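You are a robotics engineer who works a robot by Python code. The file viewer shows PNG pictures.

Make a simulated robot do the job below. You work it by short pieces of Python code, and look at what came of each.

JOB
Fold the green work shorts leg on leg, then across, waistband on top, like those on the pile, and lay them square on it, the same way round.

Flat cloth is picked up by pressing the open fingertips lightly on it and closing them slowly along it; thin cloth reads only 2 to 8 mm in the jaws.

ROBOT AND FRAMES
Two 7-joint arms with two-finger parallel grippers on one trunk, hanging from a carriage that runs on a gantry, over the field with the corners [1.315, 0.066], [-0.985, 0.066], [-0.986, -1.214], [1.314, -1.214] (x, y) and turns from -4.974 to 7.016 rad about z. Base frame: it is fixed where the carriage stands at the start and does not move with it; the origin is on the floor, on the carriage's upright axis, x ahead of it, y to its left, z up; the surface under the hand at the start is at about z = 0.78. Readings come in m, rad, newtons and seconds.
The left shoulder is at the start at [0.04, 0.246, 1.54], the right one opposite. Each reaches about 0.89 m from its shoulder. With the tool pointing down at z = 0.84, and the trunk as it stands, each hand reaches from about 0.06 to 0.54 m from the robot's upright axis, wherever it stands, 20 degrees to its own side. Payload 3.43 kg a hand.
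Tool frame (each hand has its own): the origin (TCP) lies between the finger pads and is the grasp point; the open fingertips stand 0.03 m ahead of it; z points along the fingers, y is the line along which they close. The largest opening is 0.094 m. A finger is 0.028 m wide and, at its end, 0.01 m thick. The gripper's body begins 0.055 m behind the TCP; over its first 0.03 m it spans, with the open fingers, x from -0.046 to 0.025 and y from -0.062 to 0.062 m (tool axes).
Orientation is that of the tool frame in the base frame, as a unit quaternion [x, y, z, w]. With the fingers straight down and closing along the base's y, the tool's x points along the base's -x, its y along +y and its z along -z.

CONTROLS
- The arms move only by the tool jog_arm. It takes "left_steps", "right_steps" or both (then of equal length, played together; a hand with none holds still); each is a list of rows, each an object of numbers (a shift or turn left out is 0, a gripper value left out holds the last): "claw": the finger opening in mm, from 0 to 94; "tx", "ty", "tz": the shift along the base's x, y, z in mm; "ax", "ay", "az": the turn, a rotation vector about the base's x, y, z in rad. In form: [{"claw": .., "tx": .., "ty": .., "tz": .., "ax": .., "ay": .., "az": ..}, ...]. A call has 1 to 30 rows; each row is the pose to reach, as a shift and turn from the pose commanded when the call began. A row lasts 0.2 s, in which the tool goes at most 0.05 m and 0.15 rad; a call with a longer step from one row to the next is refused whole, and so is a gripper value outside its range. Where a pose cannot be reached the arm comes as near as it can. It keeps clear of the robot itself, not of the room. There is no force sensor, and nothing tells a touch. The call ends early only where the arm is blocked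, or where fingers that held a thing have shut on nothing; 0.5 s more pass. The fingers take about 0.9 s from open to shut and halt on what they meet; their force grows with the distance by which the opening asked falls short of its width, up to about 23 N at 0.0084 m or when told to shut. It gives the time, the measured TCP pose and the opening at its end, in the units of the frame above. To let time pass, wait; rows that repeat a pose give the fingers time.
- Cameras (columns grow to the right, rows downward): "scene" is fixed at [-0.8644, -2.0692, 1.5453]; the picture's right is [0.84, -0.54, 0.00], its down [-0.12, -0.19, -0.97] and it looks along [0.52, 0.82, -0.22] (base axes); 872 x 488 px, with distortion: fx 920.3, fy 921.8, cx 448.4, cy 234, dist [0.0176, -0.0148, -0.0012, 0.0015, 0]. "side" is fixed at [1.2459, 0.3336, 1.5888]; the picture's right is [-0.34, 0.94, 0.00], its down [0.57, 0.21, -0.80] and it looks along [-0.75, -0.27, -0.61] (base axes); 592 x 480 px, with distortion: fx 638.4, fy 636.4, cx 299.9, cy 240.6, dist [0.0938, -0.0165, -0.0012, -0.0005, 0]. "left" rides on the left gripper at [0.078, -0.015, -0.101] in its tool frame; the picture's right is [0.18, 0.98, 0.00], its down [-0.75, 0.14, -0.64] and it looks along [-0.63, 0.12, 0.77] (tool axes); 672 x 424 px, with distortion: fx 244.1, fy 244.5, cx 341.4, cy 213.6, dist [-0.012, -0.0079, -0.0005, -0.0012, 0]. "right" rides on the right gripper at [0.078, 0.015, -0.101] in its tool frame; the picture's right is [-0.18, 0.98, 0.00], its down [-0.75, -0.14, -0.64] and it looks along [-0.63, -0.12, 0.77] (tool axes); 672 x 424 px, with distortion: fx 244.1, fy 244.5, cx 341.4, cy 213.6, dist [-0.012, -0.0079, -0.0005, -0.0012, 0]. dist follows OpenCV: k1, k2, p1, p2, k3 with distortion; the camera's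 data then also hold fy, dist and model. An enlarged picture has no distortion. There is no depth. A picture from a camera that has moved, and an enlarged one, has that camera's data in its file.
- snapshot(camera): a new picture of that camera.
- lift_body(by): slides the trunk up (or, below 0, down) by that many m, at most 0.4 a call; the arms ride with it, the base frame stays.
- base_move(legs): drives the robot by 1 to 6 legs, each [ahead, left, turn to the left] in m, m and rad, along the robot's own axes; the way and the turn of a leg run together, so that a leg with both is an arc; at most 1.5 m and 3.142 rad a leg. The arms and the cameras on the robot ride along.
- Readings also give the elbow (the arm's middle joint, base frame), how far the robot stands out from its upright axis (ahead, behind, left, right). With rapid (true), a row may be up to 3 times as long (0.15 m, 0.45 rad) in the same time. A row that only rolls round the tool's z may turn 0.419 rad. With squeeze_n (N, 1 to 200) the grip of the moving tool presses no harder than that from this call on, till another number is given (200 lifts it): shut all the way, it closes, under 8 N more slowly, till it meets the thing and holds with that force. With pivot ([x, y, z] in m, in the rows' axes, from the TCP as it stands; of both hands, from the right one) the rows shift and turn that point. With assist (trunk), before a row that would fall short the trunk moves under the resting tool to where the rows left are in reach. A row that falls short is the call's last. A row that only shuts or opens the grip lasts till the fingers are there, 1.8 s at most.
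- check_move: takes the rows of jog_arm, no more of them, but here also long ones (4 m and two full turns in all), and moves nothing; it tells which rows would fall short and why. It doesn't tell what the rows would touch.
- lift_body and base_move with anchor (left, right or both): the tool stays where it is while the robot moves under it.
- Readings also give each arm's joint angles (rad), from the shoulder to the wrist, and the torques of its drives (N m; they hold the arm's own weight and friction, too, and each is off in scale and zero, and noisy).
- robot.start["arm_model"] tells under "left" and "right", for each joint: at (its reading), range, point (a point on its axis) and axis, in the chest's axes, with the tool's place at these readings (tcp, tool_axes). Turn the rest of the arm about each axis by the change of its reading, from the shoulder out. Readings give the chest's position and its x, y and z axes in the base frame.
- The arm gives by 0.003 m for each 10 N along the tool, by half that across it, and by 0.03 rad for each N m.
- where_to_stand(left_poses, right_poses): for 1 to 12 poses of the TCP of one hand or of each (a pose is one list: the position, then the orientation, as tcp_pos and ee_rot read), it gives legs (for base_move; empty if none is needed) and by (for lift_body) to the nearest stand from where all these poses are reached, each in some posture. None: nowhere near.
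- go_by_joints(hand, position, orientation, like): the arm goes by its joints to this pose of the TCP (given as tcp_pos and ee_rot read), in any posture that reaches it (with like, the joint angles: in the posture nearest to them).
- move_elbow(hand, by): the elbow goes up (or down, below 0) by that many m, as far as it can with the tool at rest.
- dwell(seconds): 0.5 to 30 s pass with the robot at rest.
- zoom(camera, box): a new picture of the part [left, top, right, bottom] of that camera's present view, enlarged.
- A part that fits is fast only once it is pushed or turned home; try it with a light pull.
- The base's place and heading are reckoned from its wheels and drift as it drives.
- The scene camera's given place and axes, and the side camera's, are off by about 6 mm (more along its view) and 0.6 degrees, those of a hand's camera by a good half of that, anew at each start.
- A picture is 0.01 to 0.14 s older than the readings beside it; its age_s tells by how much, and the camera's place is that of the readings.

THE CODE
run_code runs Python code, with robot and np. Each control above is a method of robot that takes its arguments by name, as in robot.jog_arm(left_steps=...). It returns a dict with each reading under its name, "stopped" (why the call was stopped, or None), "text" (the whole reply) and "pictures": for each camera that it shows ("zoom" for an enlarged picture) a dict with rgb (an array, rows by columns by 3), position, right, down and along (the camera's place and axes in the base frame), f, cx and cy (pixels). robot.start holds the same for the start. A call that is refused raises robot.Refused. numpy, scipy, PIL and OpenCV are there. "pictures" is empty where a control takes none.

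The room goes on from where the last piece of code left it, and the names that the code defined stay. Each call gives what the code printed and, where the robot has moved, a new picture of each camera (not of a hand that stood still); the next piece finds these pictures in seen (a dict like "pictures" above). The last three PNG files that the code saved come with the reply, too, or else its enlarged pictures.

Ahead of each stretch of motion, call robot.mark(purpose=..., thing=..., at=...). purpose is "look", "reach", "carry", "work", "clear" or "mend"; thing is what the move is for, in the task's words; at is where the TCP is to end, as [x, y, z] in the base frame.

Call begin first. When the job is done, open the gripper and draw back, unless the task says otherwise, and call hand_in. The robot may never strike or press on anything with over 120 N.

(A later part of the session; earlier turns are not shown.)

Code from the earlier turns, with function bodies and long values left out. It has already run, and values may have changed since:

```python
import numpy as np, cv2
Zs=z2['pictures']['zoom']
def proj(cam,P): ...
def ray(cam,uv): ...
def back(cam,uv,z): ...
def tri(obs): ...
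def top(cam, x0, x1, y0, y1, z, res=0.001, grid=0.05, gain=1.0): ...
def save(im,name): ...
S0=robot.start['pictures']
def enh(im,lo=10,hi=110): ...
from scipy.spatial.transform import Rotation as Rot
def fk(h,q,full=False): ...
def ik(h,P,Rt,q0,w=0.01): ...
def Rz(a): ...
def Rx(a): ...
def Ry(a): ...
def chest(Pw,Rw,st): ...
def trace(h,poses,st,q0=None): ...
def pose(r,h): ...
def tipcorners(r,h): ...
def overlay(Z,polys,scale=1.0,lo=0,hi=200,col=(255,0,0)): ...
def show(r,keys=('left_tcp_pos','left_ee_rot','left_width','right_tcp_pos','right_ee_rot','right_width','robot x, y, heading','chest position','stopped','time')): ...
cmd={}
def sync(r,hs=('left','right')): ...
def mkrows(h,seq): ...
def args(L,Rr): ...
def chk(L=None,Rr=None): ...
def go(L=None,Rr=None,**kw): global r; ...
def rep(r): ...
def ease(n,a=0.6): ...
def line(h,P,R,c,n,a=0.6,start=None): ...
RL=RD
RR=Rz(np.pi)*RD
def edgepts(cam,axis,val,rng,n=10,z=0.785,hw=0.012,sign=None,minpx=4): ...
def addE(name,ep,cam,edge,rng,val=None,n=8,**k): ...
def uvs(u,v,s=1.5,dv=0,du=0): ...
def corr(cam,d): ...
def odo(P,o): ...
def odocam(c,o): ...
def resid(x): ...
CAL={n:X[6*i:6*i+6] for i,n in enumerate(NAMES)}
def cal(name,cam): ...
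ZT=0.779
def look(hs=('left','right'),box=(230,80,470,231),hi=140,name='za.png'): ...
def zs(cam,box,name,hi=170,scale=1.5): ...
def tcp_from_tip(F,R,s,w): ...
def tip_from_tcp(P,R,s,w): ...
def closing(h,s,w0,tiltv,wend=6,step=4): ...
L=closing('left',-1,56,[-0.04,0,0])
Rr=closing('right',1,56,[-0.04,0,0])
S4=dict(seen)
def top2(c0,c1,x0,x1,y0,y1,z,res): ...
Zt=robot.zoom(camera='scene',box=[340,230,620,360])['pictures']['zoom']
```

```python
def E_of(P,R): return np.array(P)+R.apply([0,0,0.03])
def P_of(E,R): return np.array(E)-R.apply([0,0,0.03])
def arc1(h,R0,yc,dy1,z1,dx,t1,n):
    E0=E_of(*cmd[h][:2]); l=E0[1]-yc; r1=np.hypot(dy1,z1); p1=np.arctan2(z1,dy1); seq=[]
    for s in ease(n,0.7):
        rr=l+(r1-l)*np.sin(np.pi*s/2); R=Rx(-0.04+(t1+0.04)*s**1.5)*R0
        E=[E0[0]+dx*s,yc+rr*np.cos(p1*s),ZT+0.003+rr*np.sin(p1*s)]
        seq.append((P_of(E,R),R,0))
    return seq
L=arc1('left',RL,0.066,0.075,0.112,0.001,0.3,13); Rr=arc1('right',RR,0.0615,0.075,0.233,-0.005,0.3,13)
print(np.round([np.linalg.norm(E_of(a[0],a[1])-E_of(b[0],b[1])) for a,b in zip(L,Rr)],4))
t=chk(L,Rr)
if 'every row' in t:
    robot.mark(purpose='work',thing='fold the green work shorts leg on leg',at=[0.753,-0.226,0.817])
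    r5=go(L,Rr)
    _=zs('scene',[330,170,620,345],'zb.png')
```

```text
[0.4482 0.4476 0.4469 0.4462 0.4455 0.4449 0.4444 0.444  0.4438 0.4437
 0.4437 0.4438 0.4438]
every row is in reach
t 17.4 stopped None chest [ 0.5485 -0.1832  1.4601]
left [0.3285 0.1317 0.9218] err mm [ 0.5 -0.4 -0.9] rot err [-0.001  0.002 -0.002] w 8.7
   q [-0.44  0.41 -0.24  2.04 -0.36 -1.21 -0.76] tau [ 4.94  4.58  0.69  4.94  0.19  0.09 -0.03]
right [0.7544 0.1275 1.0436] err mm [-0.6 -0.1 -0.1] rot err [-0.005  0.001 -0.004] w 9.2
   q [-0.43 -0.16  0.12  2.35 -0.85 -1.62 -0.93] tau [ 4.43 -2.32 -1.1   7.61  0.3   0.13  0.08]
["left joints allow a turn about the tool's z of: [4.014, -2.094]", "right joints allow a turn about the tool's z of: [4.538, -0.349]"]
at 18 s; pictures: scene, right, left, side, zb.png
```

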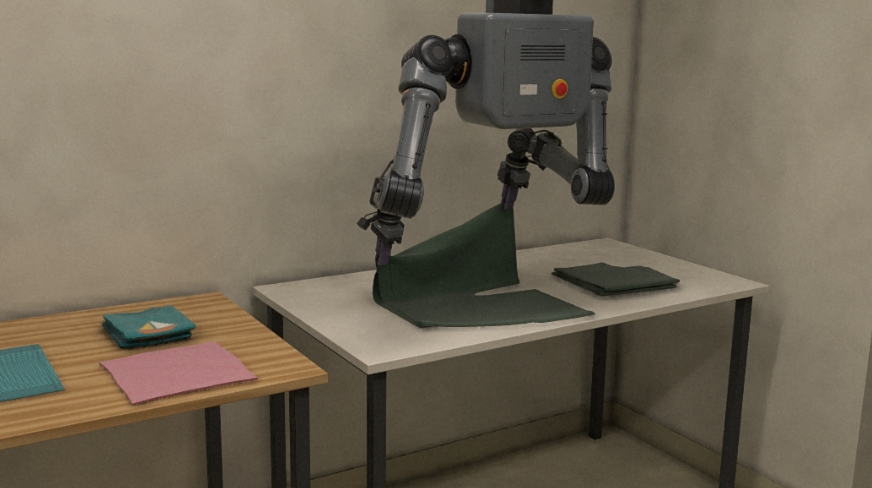

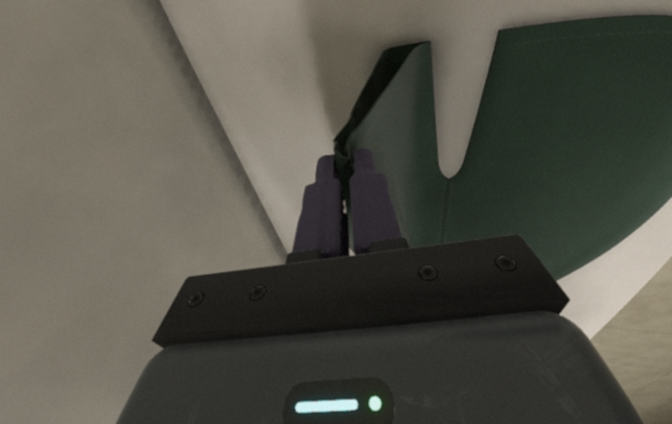

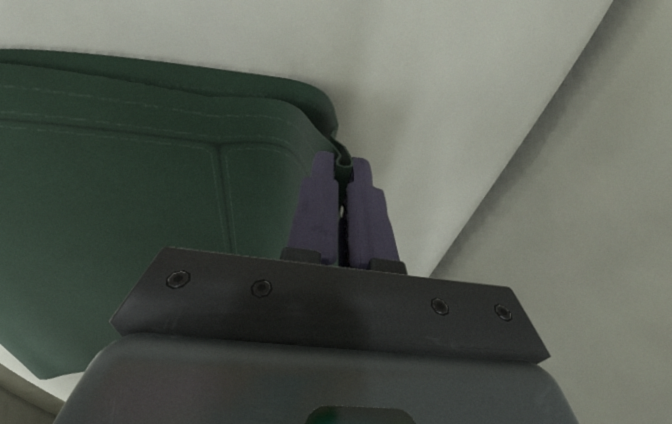

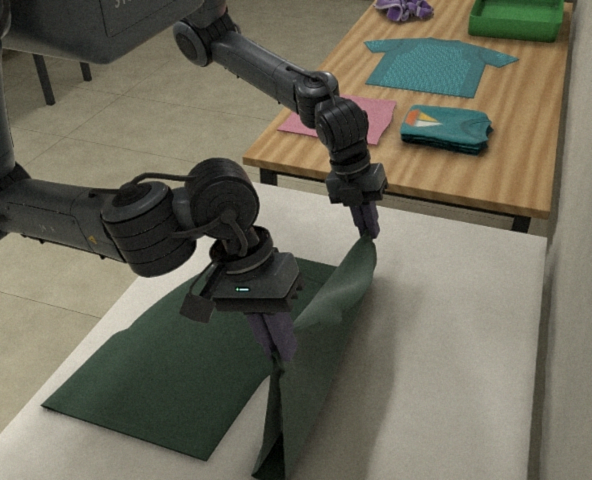

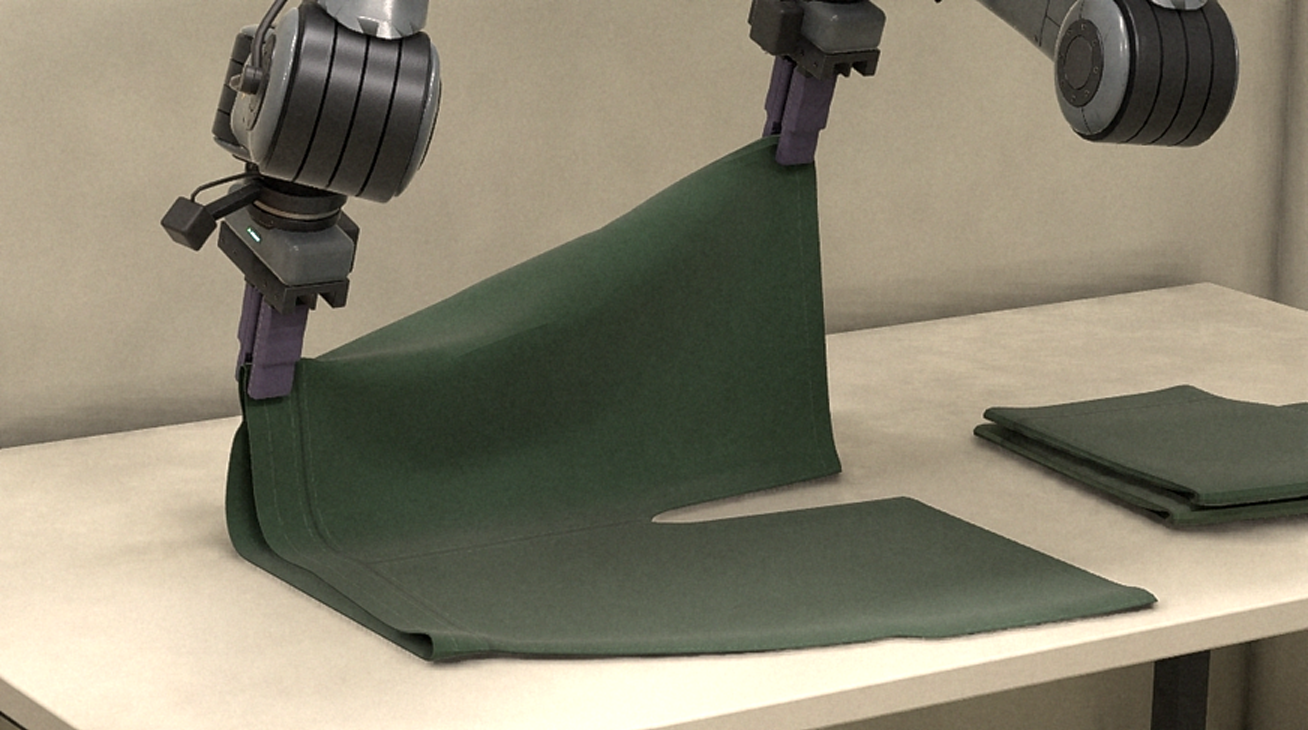

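```python
S5=dict(seen); Z5=_
print(tri([(cal('right',S5['right']),(431,42)),(cal('scene',Z5),uvs(841,471))]))
print(tri([(cal('right',S5['right']),(498,30)),(cal('side',S5['side']),(206,460))]))
print(back(cal('side',S5['side']),(251,475),0.785))
_=look(box=(330,0,560,145),hs=('right',))
```

```text
(array([0.78162599, 0.09406911, 0.78405584]), [0.0002173119323482744, 0.00021731193234819093])
(array([0.7827707 , 0.02566154, 0.78418267]), [0.0011515583046246536, 0.0011515583046245062])
[0.78427763 0.09457768 0.785     ]
at 19 s; pictures: za.png
```

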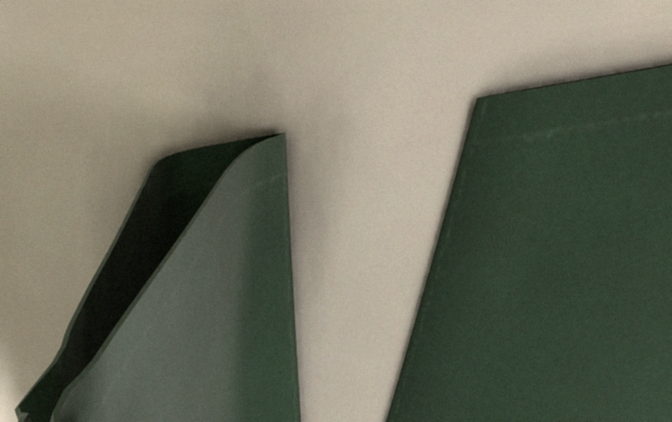

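```python
r6=robot.base_move(legs=[[-0.20,0,0]],anchor='both'); r=r6; rep(r6); print(r6['robot x, y, heading'])
Z6=zs('scene',[330,170,620,345],'zb.png')
```

```text
t 23.4 stopped None chest [ 0.545  -0.3899  1.4601]
left [0.3272 0.1247 0.9219] err mm [-0.8 -7.4 -0.8] rot err [-0.001  0.002  0.002] w 8.7
   q [ 0.13  0.2  -0.16  1.5  -0.53 -1.26 -0.85] tau [18.13  2.46  0.95  5.17  0.07  0.21  0.02]
right [0.7538 0.1218 1.0432] err mm [-1.2 -5.8 -0.5] rot err [ 0.001 -0.004 -0.001] w 9.2
   q [ 0.16 -0.06  0.07  1.77 -0.73 -1.64 -0.93] tau [14.36 -1.49 -0.36  7.59  0.12  0.06  0.11]
[0.5462, -0.3927, 1.555]
at 24 s; pictures: scene, right, left, side, zb.png
```

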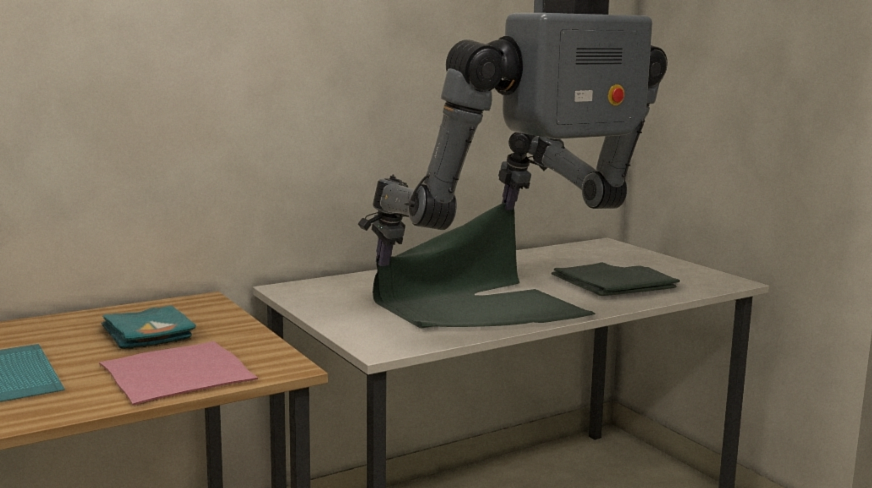

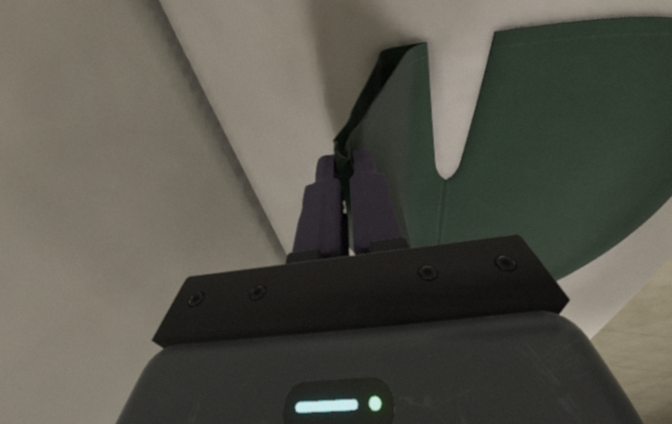

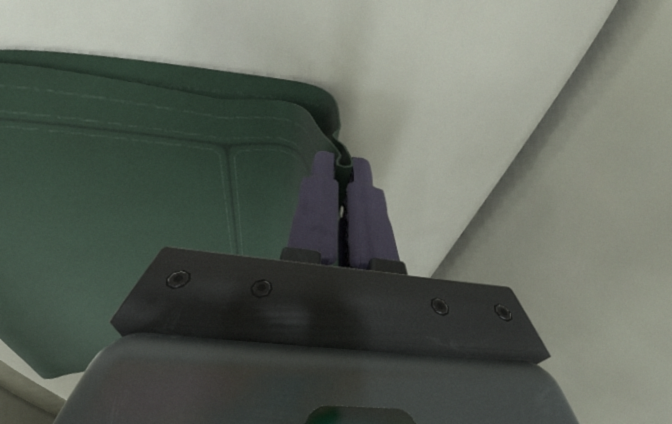

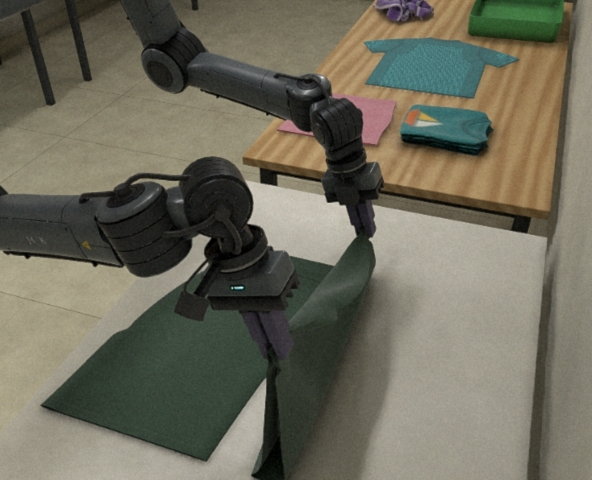

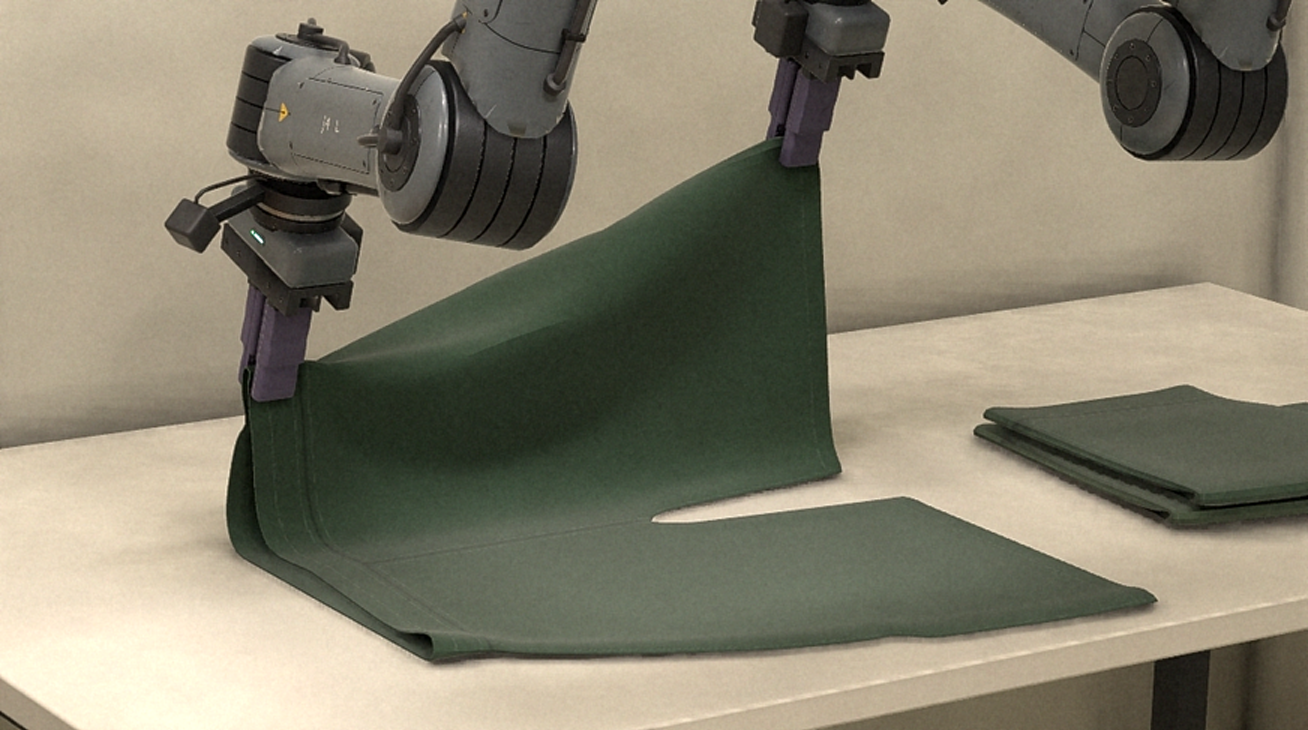

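```python
sync(r6)
def arc2(h,R0,yc,rtop,dy1,z1,x1,t0,t1,n):
    E0=E_of(*cmd[h][:2]); d0=E0[1]-yc; z0=E0[2]-ZT-0.003
    p0=np.arctan2(z0,d0); ra=np.hypot(z0,d0); p1=np.arctan2(z1,dy1); rb=np.hypot(z1,dy1); seq=[]
    for s in ease(n,0.7):
        p=p0+(p1-p0)*s
        rr=np.interp(s,[0,0.12,0.3,1],[ra,rtop-0.003,rtop,rb]); R=Rx(t0+(t1-t0)*min(1,s*1.15))*R0
        E=[E0[0]+(x1-E0[0])*s,yc+rr*np.cos(p),ZT+0.003+rr*np.sin(p)]
        seq.append((P_of(E,R),R,0))
    return seq
L=arc2('left',RL,0.066,0.138,-0.134,0.033,0.3245,0.3,0.85,18); Rr=arc2('right',RR,0.0615,0.258,-0.256,0.035,0.7525,0.3,0.85,18)
print(np.round([np.linalg.norm(E_of(a[0],a[1])-E_of(b[0],b[1])) for a,b in zip(L,Rr)],4))
t=chk(L,Rr)
if 'every row' in t:
    r7=go(L,Rr)
    _=look(box=(150,20,550,272),hi=130)
    Z7=zs('scene',[370,230,620,360],'zb.png')
```

```text
[0.4441 0.4447 0.4456 0.4459 0.446  0.446  0.4461 0.4461 0.4462 0.4462
 0.4462 0.4463 0.4463 0.4463 0.4463 0.4463 0.4463 0.4463]
every row is in reach
t 29.2 stopped None chest [ 0.545 -0.39   1.46 ]
left [ 0.3246 -0.0905  0.8346] err mm [ 0.1  0.  -0.2] rot err [-0.001 -0.001  0.002] w 8.7
   q [-0.38  0.56 -0.83  1.64  0.67 -0.35 -1.02] tau [ 2.37  6.35  0.35  3.9   0.63  0.74 -0.02]
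right [ 0.7526 -0.2173  0.8369] err mm [ 0.1 -0.3  0.1] rot err [0.001 0.002 0.001] w 8.7
   q [-0.19  0.69 -1.52  1.62  1.18 -0.41 -0.87] tau [ 0.22  5.7  -0.68  5.1   1.04  0.37  0.08]
["left joints allow a turn about the tool's z of: [2.269, -3.665]", "right joints allow a turn about the tool's z of: [4.712, -2.269]"]
at 30 s; pictures: scene, right, left, side, za.png, zb.png
```

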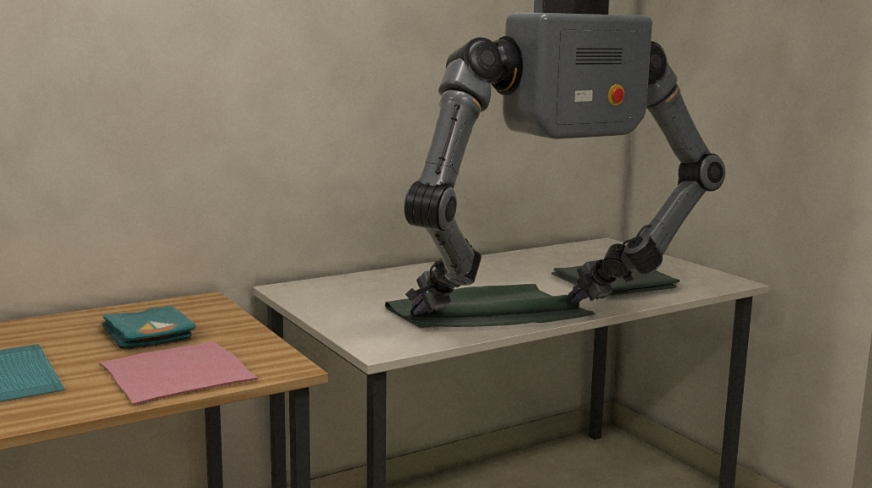

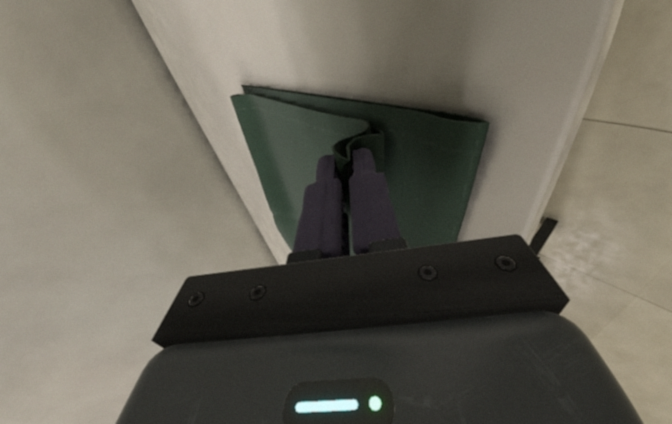

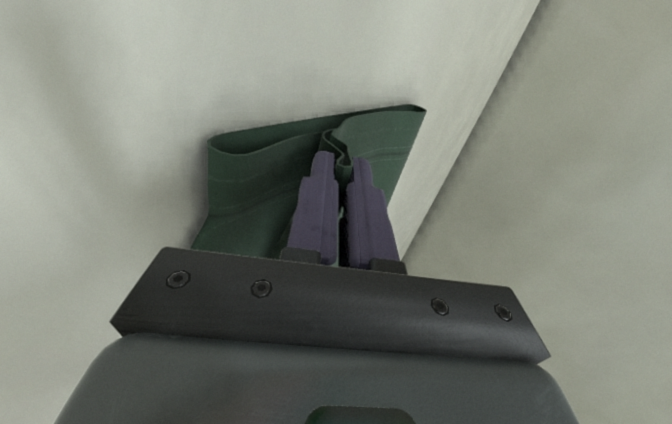

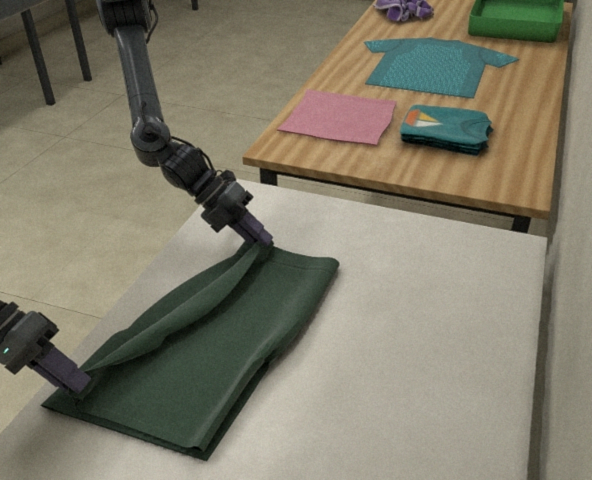

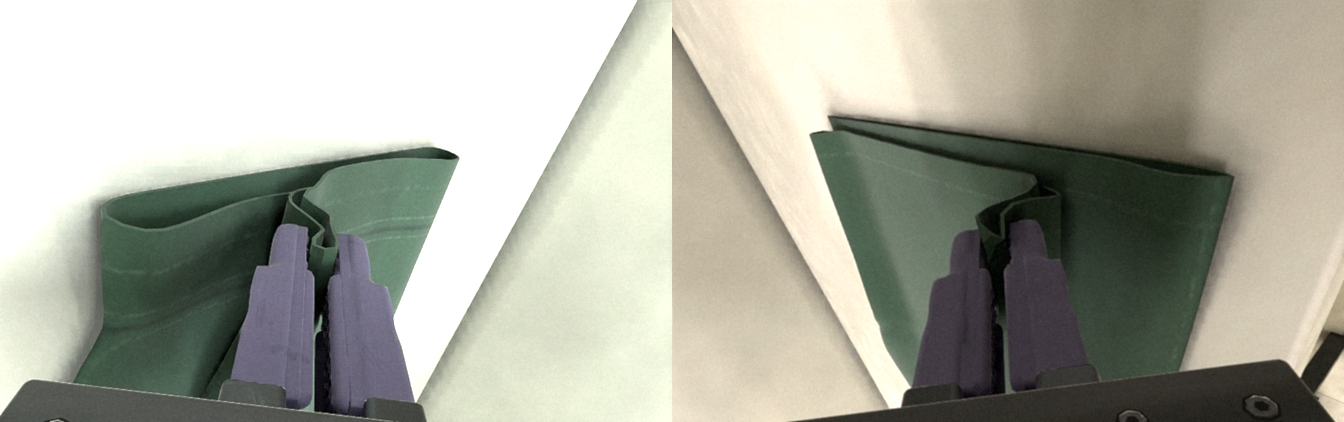

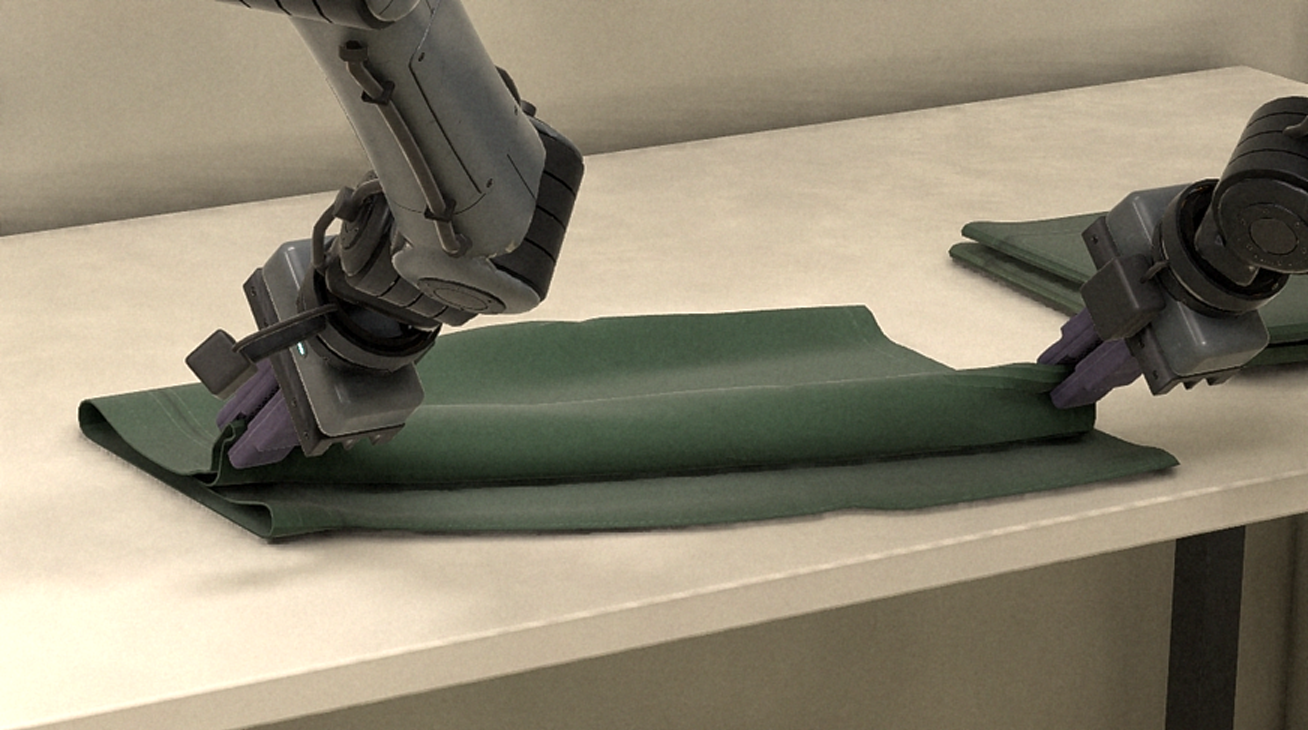

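```python
S7=dict(seen)
Zs7=robot.zoom(camera='side',box=[20,210,360,480])['pictures']['zoom']
save(top(cal('side',Zs7),0.22,0.86,-0.32,0.14,0.79,0.0005,gain=1.5),'zb.png')
K7=look(box=(240,85,440,211),hi=110)
Z7b=zs('side',[30,330,250,480],'zc.png',hi=130,scale=2)
```

```text
at 30 s; pictures: zb.png, za.png, zc.png
```

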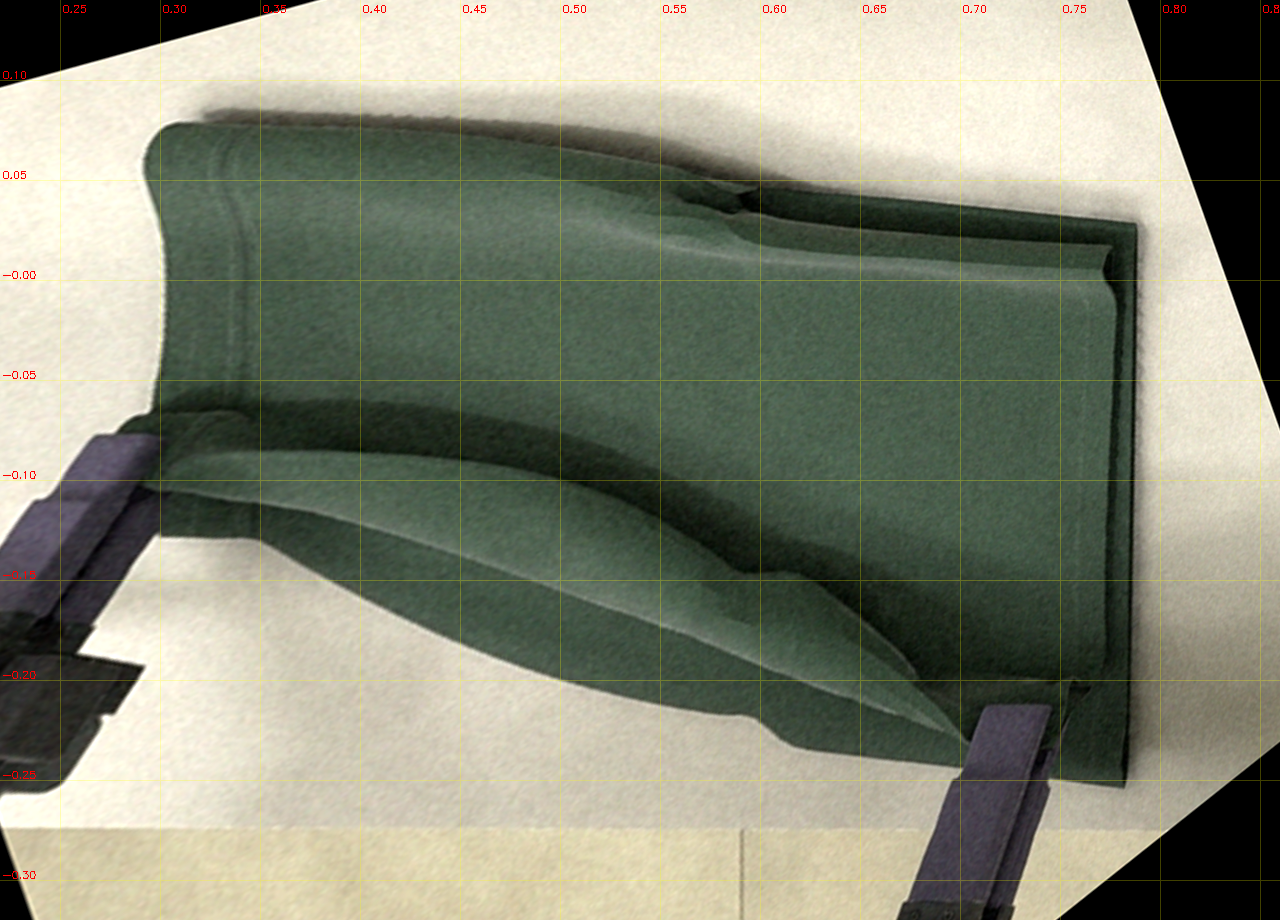

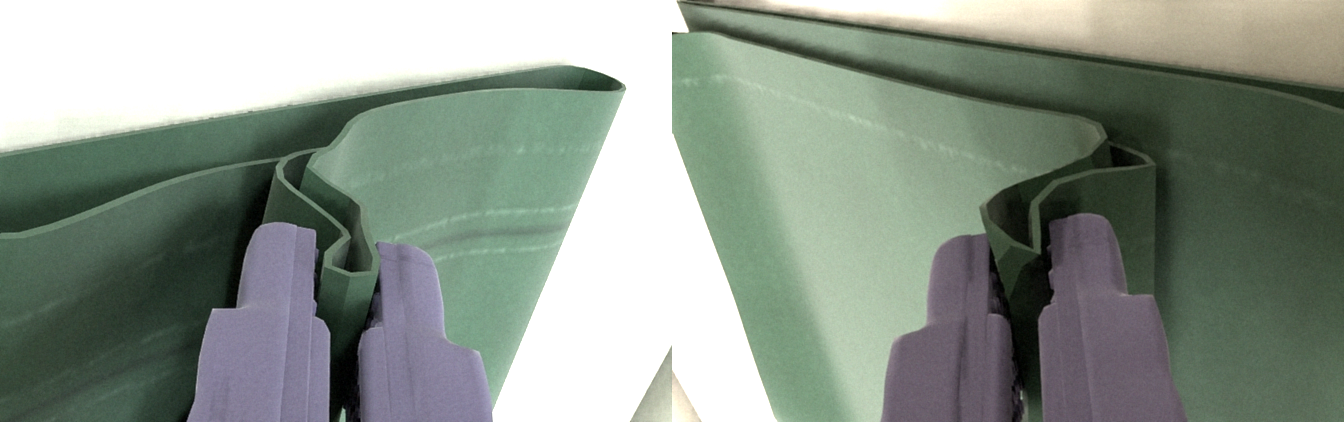

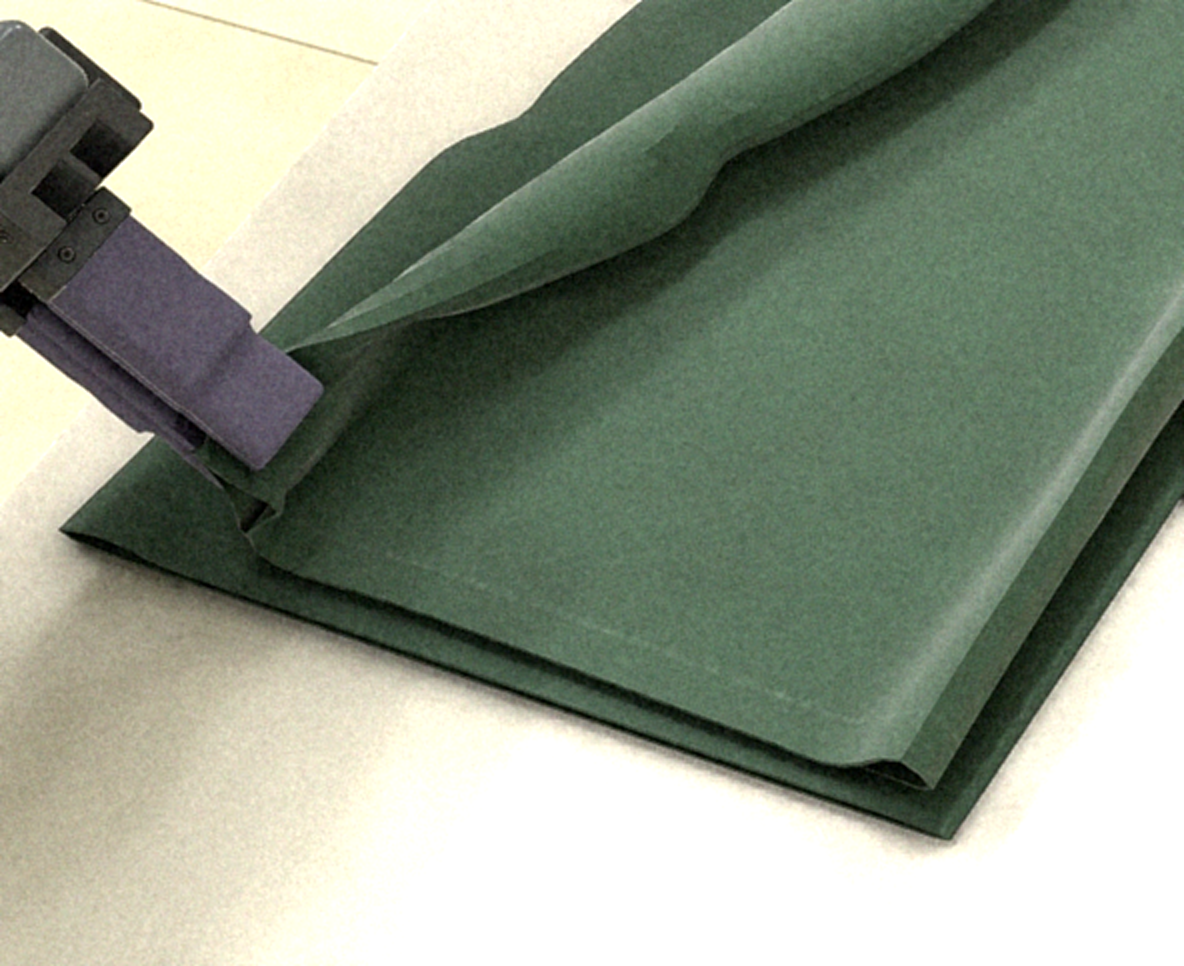

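```python
def lineE(h,E1,R1,c,n,a=0.8,bump=0.0):
    P0,R0,c0=cmd[h]; E0=E_of(P0,R0); rv=(R1*R0.inv()).as_rotvec(); seq=[]
    for s in ease(n,a):
        R=Rot.from_rotvec(rv*s)*R0
        seq.append((P_of(E0+(np.array(E1)-E0)*s+[0,0,bump*np.sin(np.pi*s)],R),R,c))
    return seq
L=lineE('left',[0.3255,-0.116,ZT+0.026],Rx(1.0)*RL,0,6,bump=0.004); Rr=lineE('right',[0.757,-0.240,ZT+0.023],Rx(1.0)*RR,0,6,bump=0.004)
t=chk(L,Rr)
def survey(z=0.79,box=(20,210,360,480),ext=(0.22,0.86,-0.32,0.14),name='zc.png'):
    Z=robot.zoom(camera='side',box=list(box))['pictures']['zoom']
    save(top(cal('side',Z),*ext,z,0.0005,gain=1.5),name); return Z
if 'every row' in t:
    r8=go(L,Rr)
    K8=look(box=(190,50,490,239),hi=120)
    Z8=zs('scene',[370,260,620,360],'zb.png'); Zs8=survey()
```

```text
every row is in reach
t 31.3 stopped None chest [ 0.545  -0.3898  1.4607]
left [ 0.3256 -0.1412  0.8217] err mm [0.1 0.  0.5] rot err [-0.001  0.001 -0.002] w 8.7
   q [-0.45  0.5  -0.88  1.5   0.83 -0.06 -1.01] tau [-1.27  4.15 -0.73  3.04  0.91  0.88  0.02]
right [ 0.757  -0.2652  0.8184] err mm [0.  0.  0.2] rot err [-0.003  0.001 -0.002] w 8.4
   q [-0.36  0.56 -1.43  1.37  1.27 -0.12 -0.81] tau [-2.72  4.54 -2.2   3.91  1.35  0.36  0.07]
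["left joints allow a turn about the tool's z of: [2.269, -4.363]", "right joints allow a turn about the tool's z of: [4.712, -2.269]"]
at 32 s; pictures: scene, right, left, side, za.png, zb.png, zc.png
```

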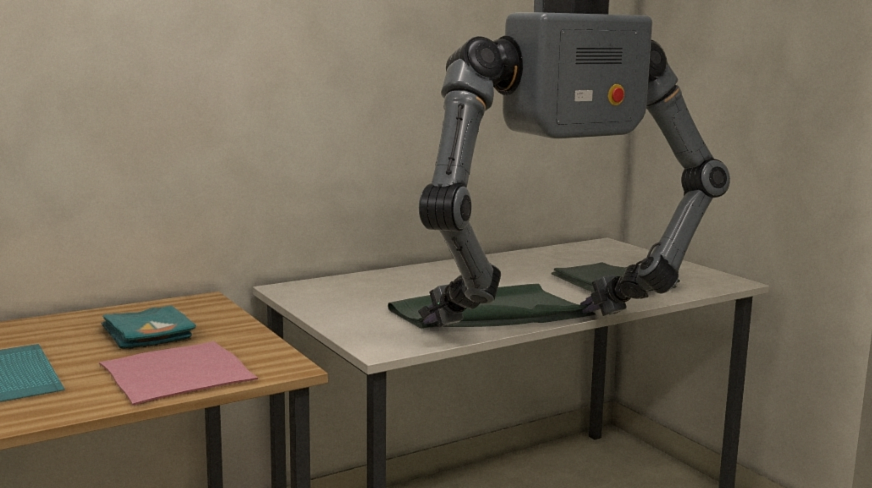

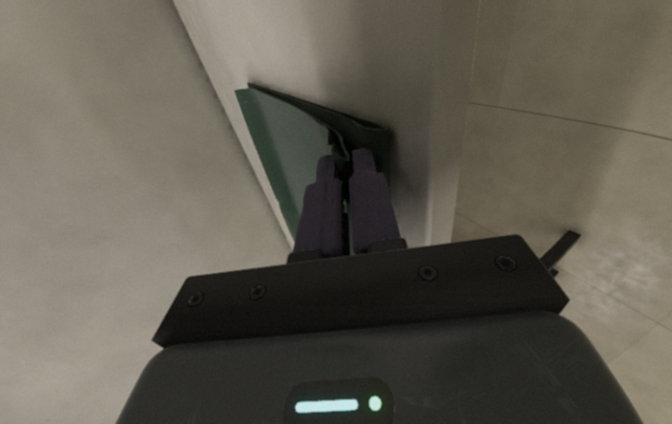

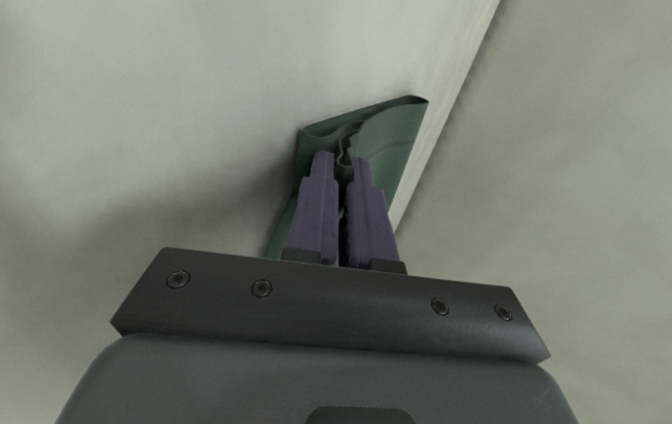

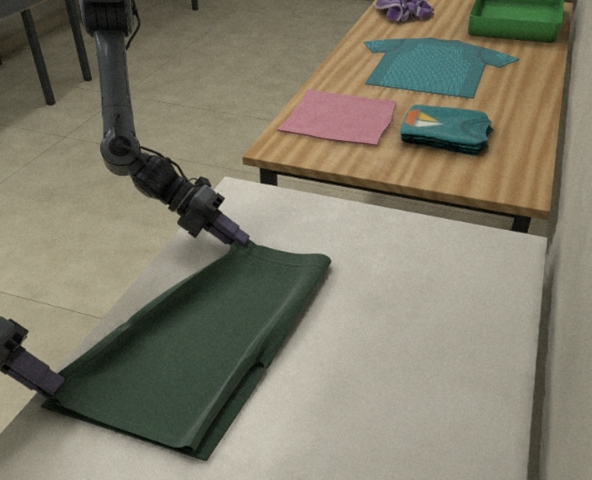

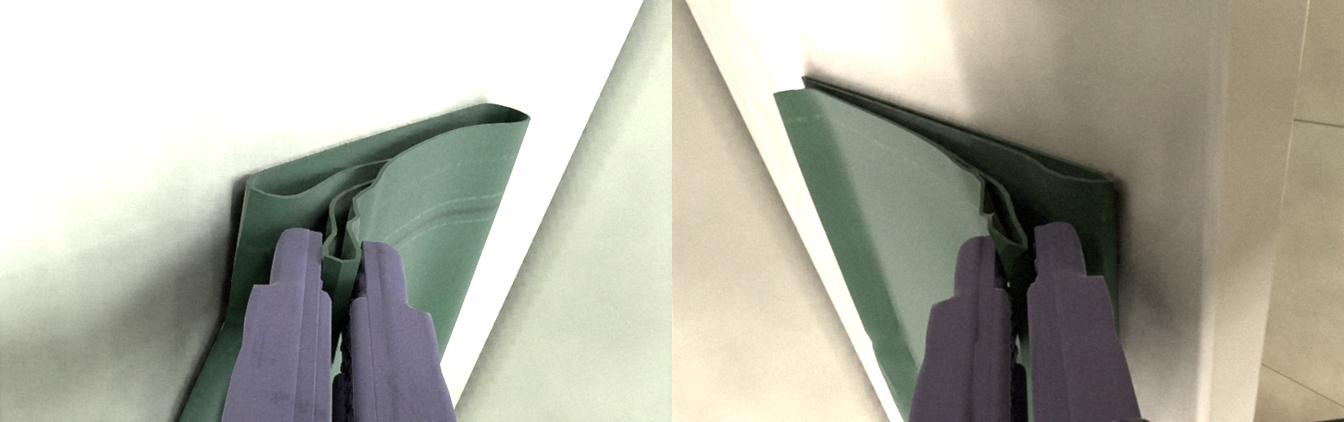

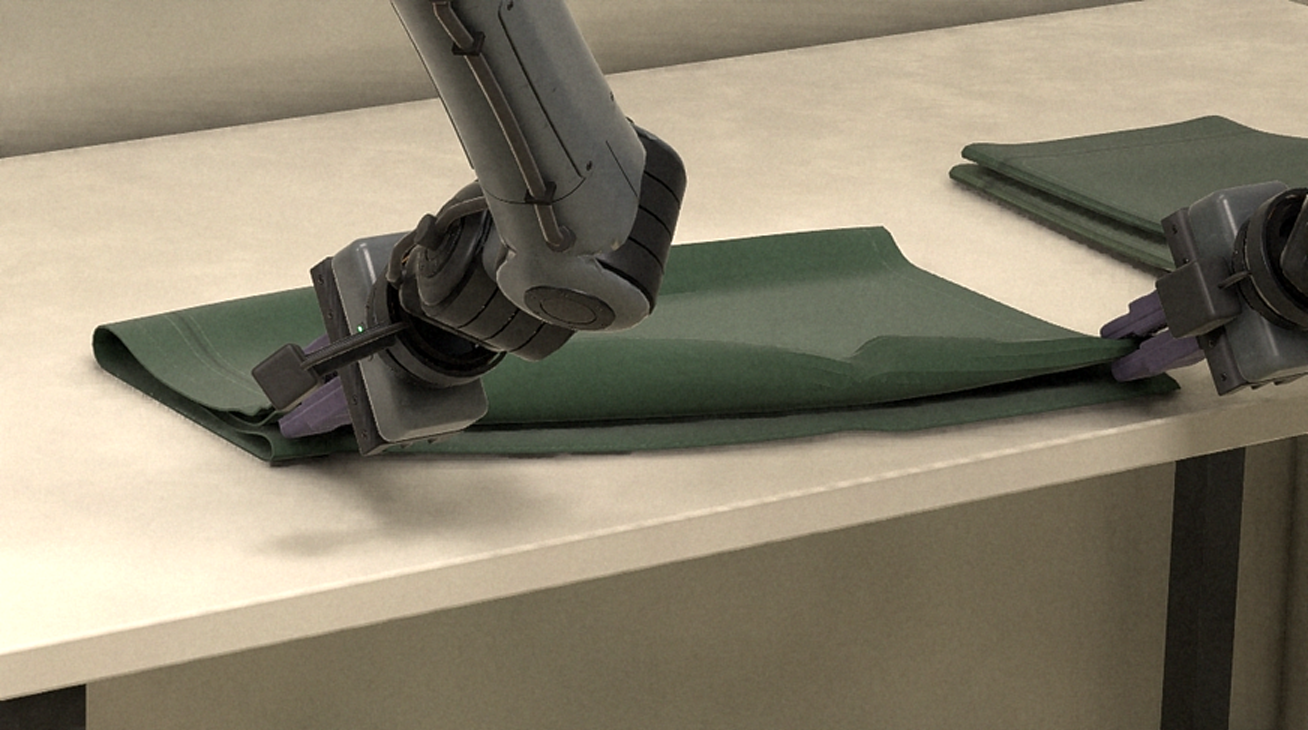

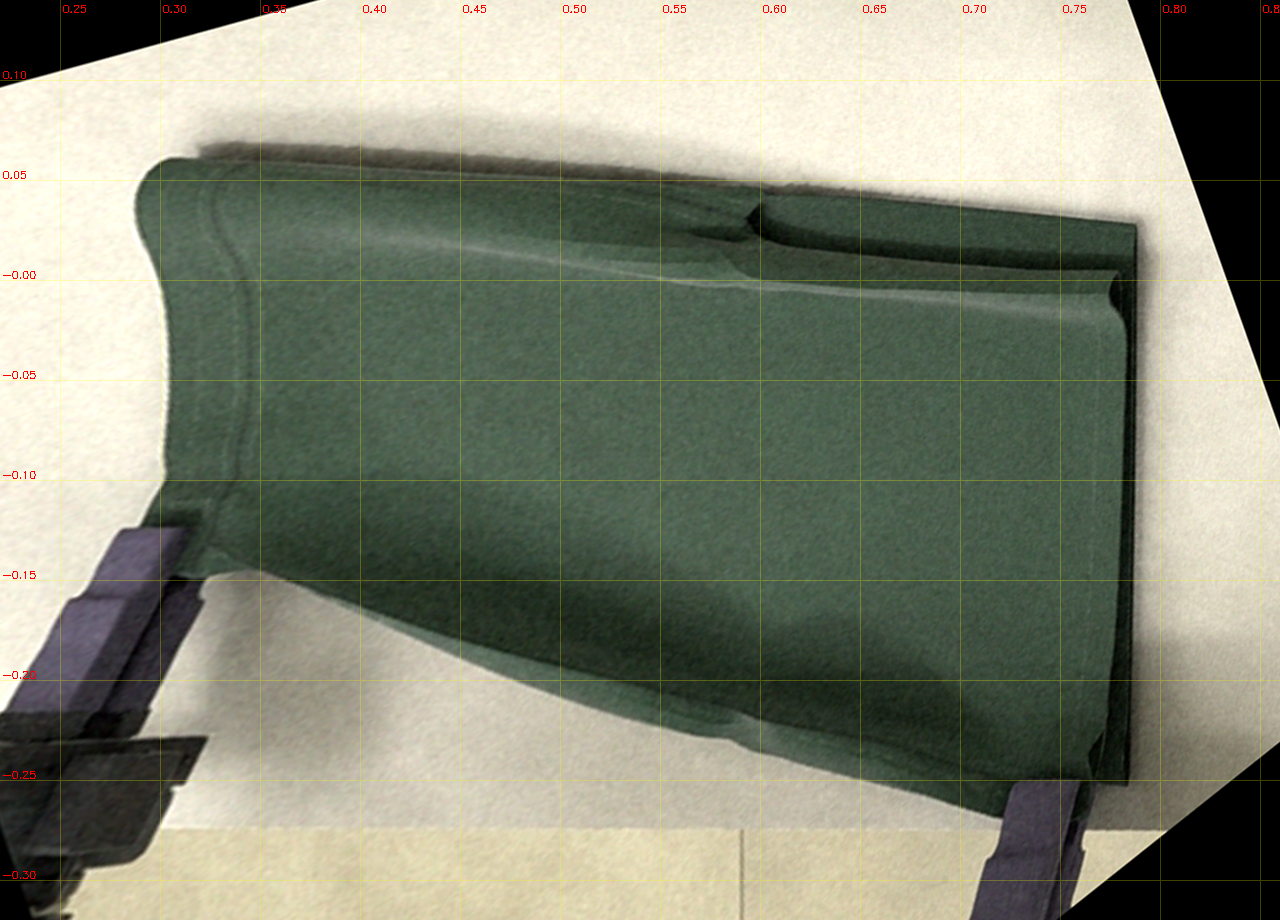

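```python
Za=zs('scene',[382,292,442,332],'zb.png',hi=70,scale=1.5)
Zb=look(box=(300,85,440,173),hs=('left',),hi=90)
im=enh(Zb['left']['rgb'],0,100); save(cv2.resize(im,None,fx=2,fy=2,interpolation=cv2.INTER_CUBIC),'za.png')
Zc=zs('side',[150,330,300,470],'zc.png',hi=110,scale=2)
```

```text
at 32 s; pictures: zb.png, za.png, zc.png
```

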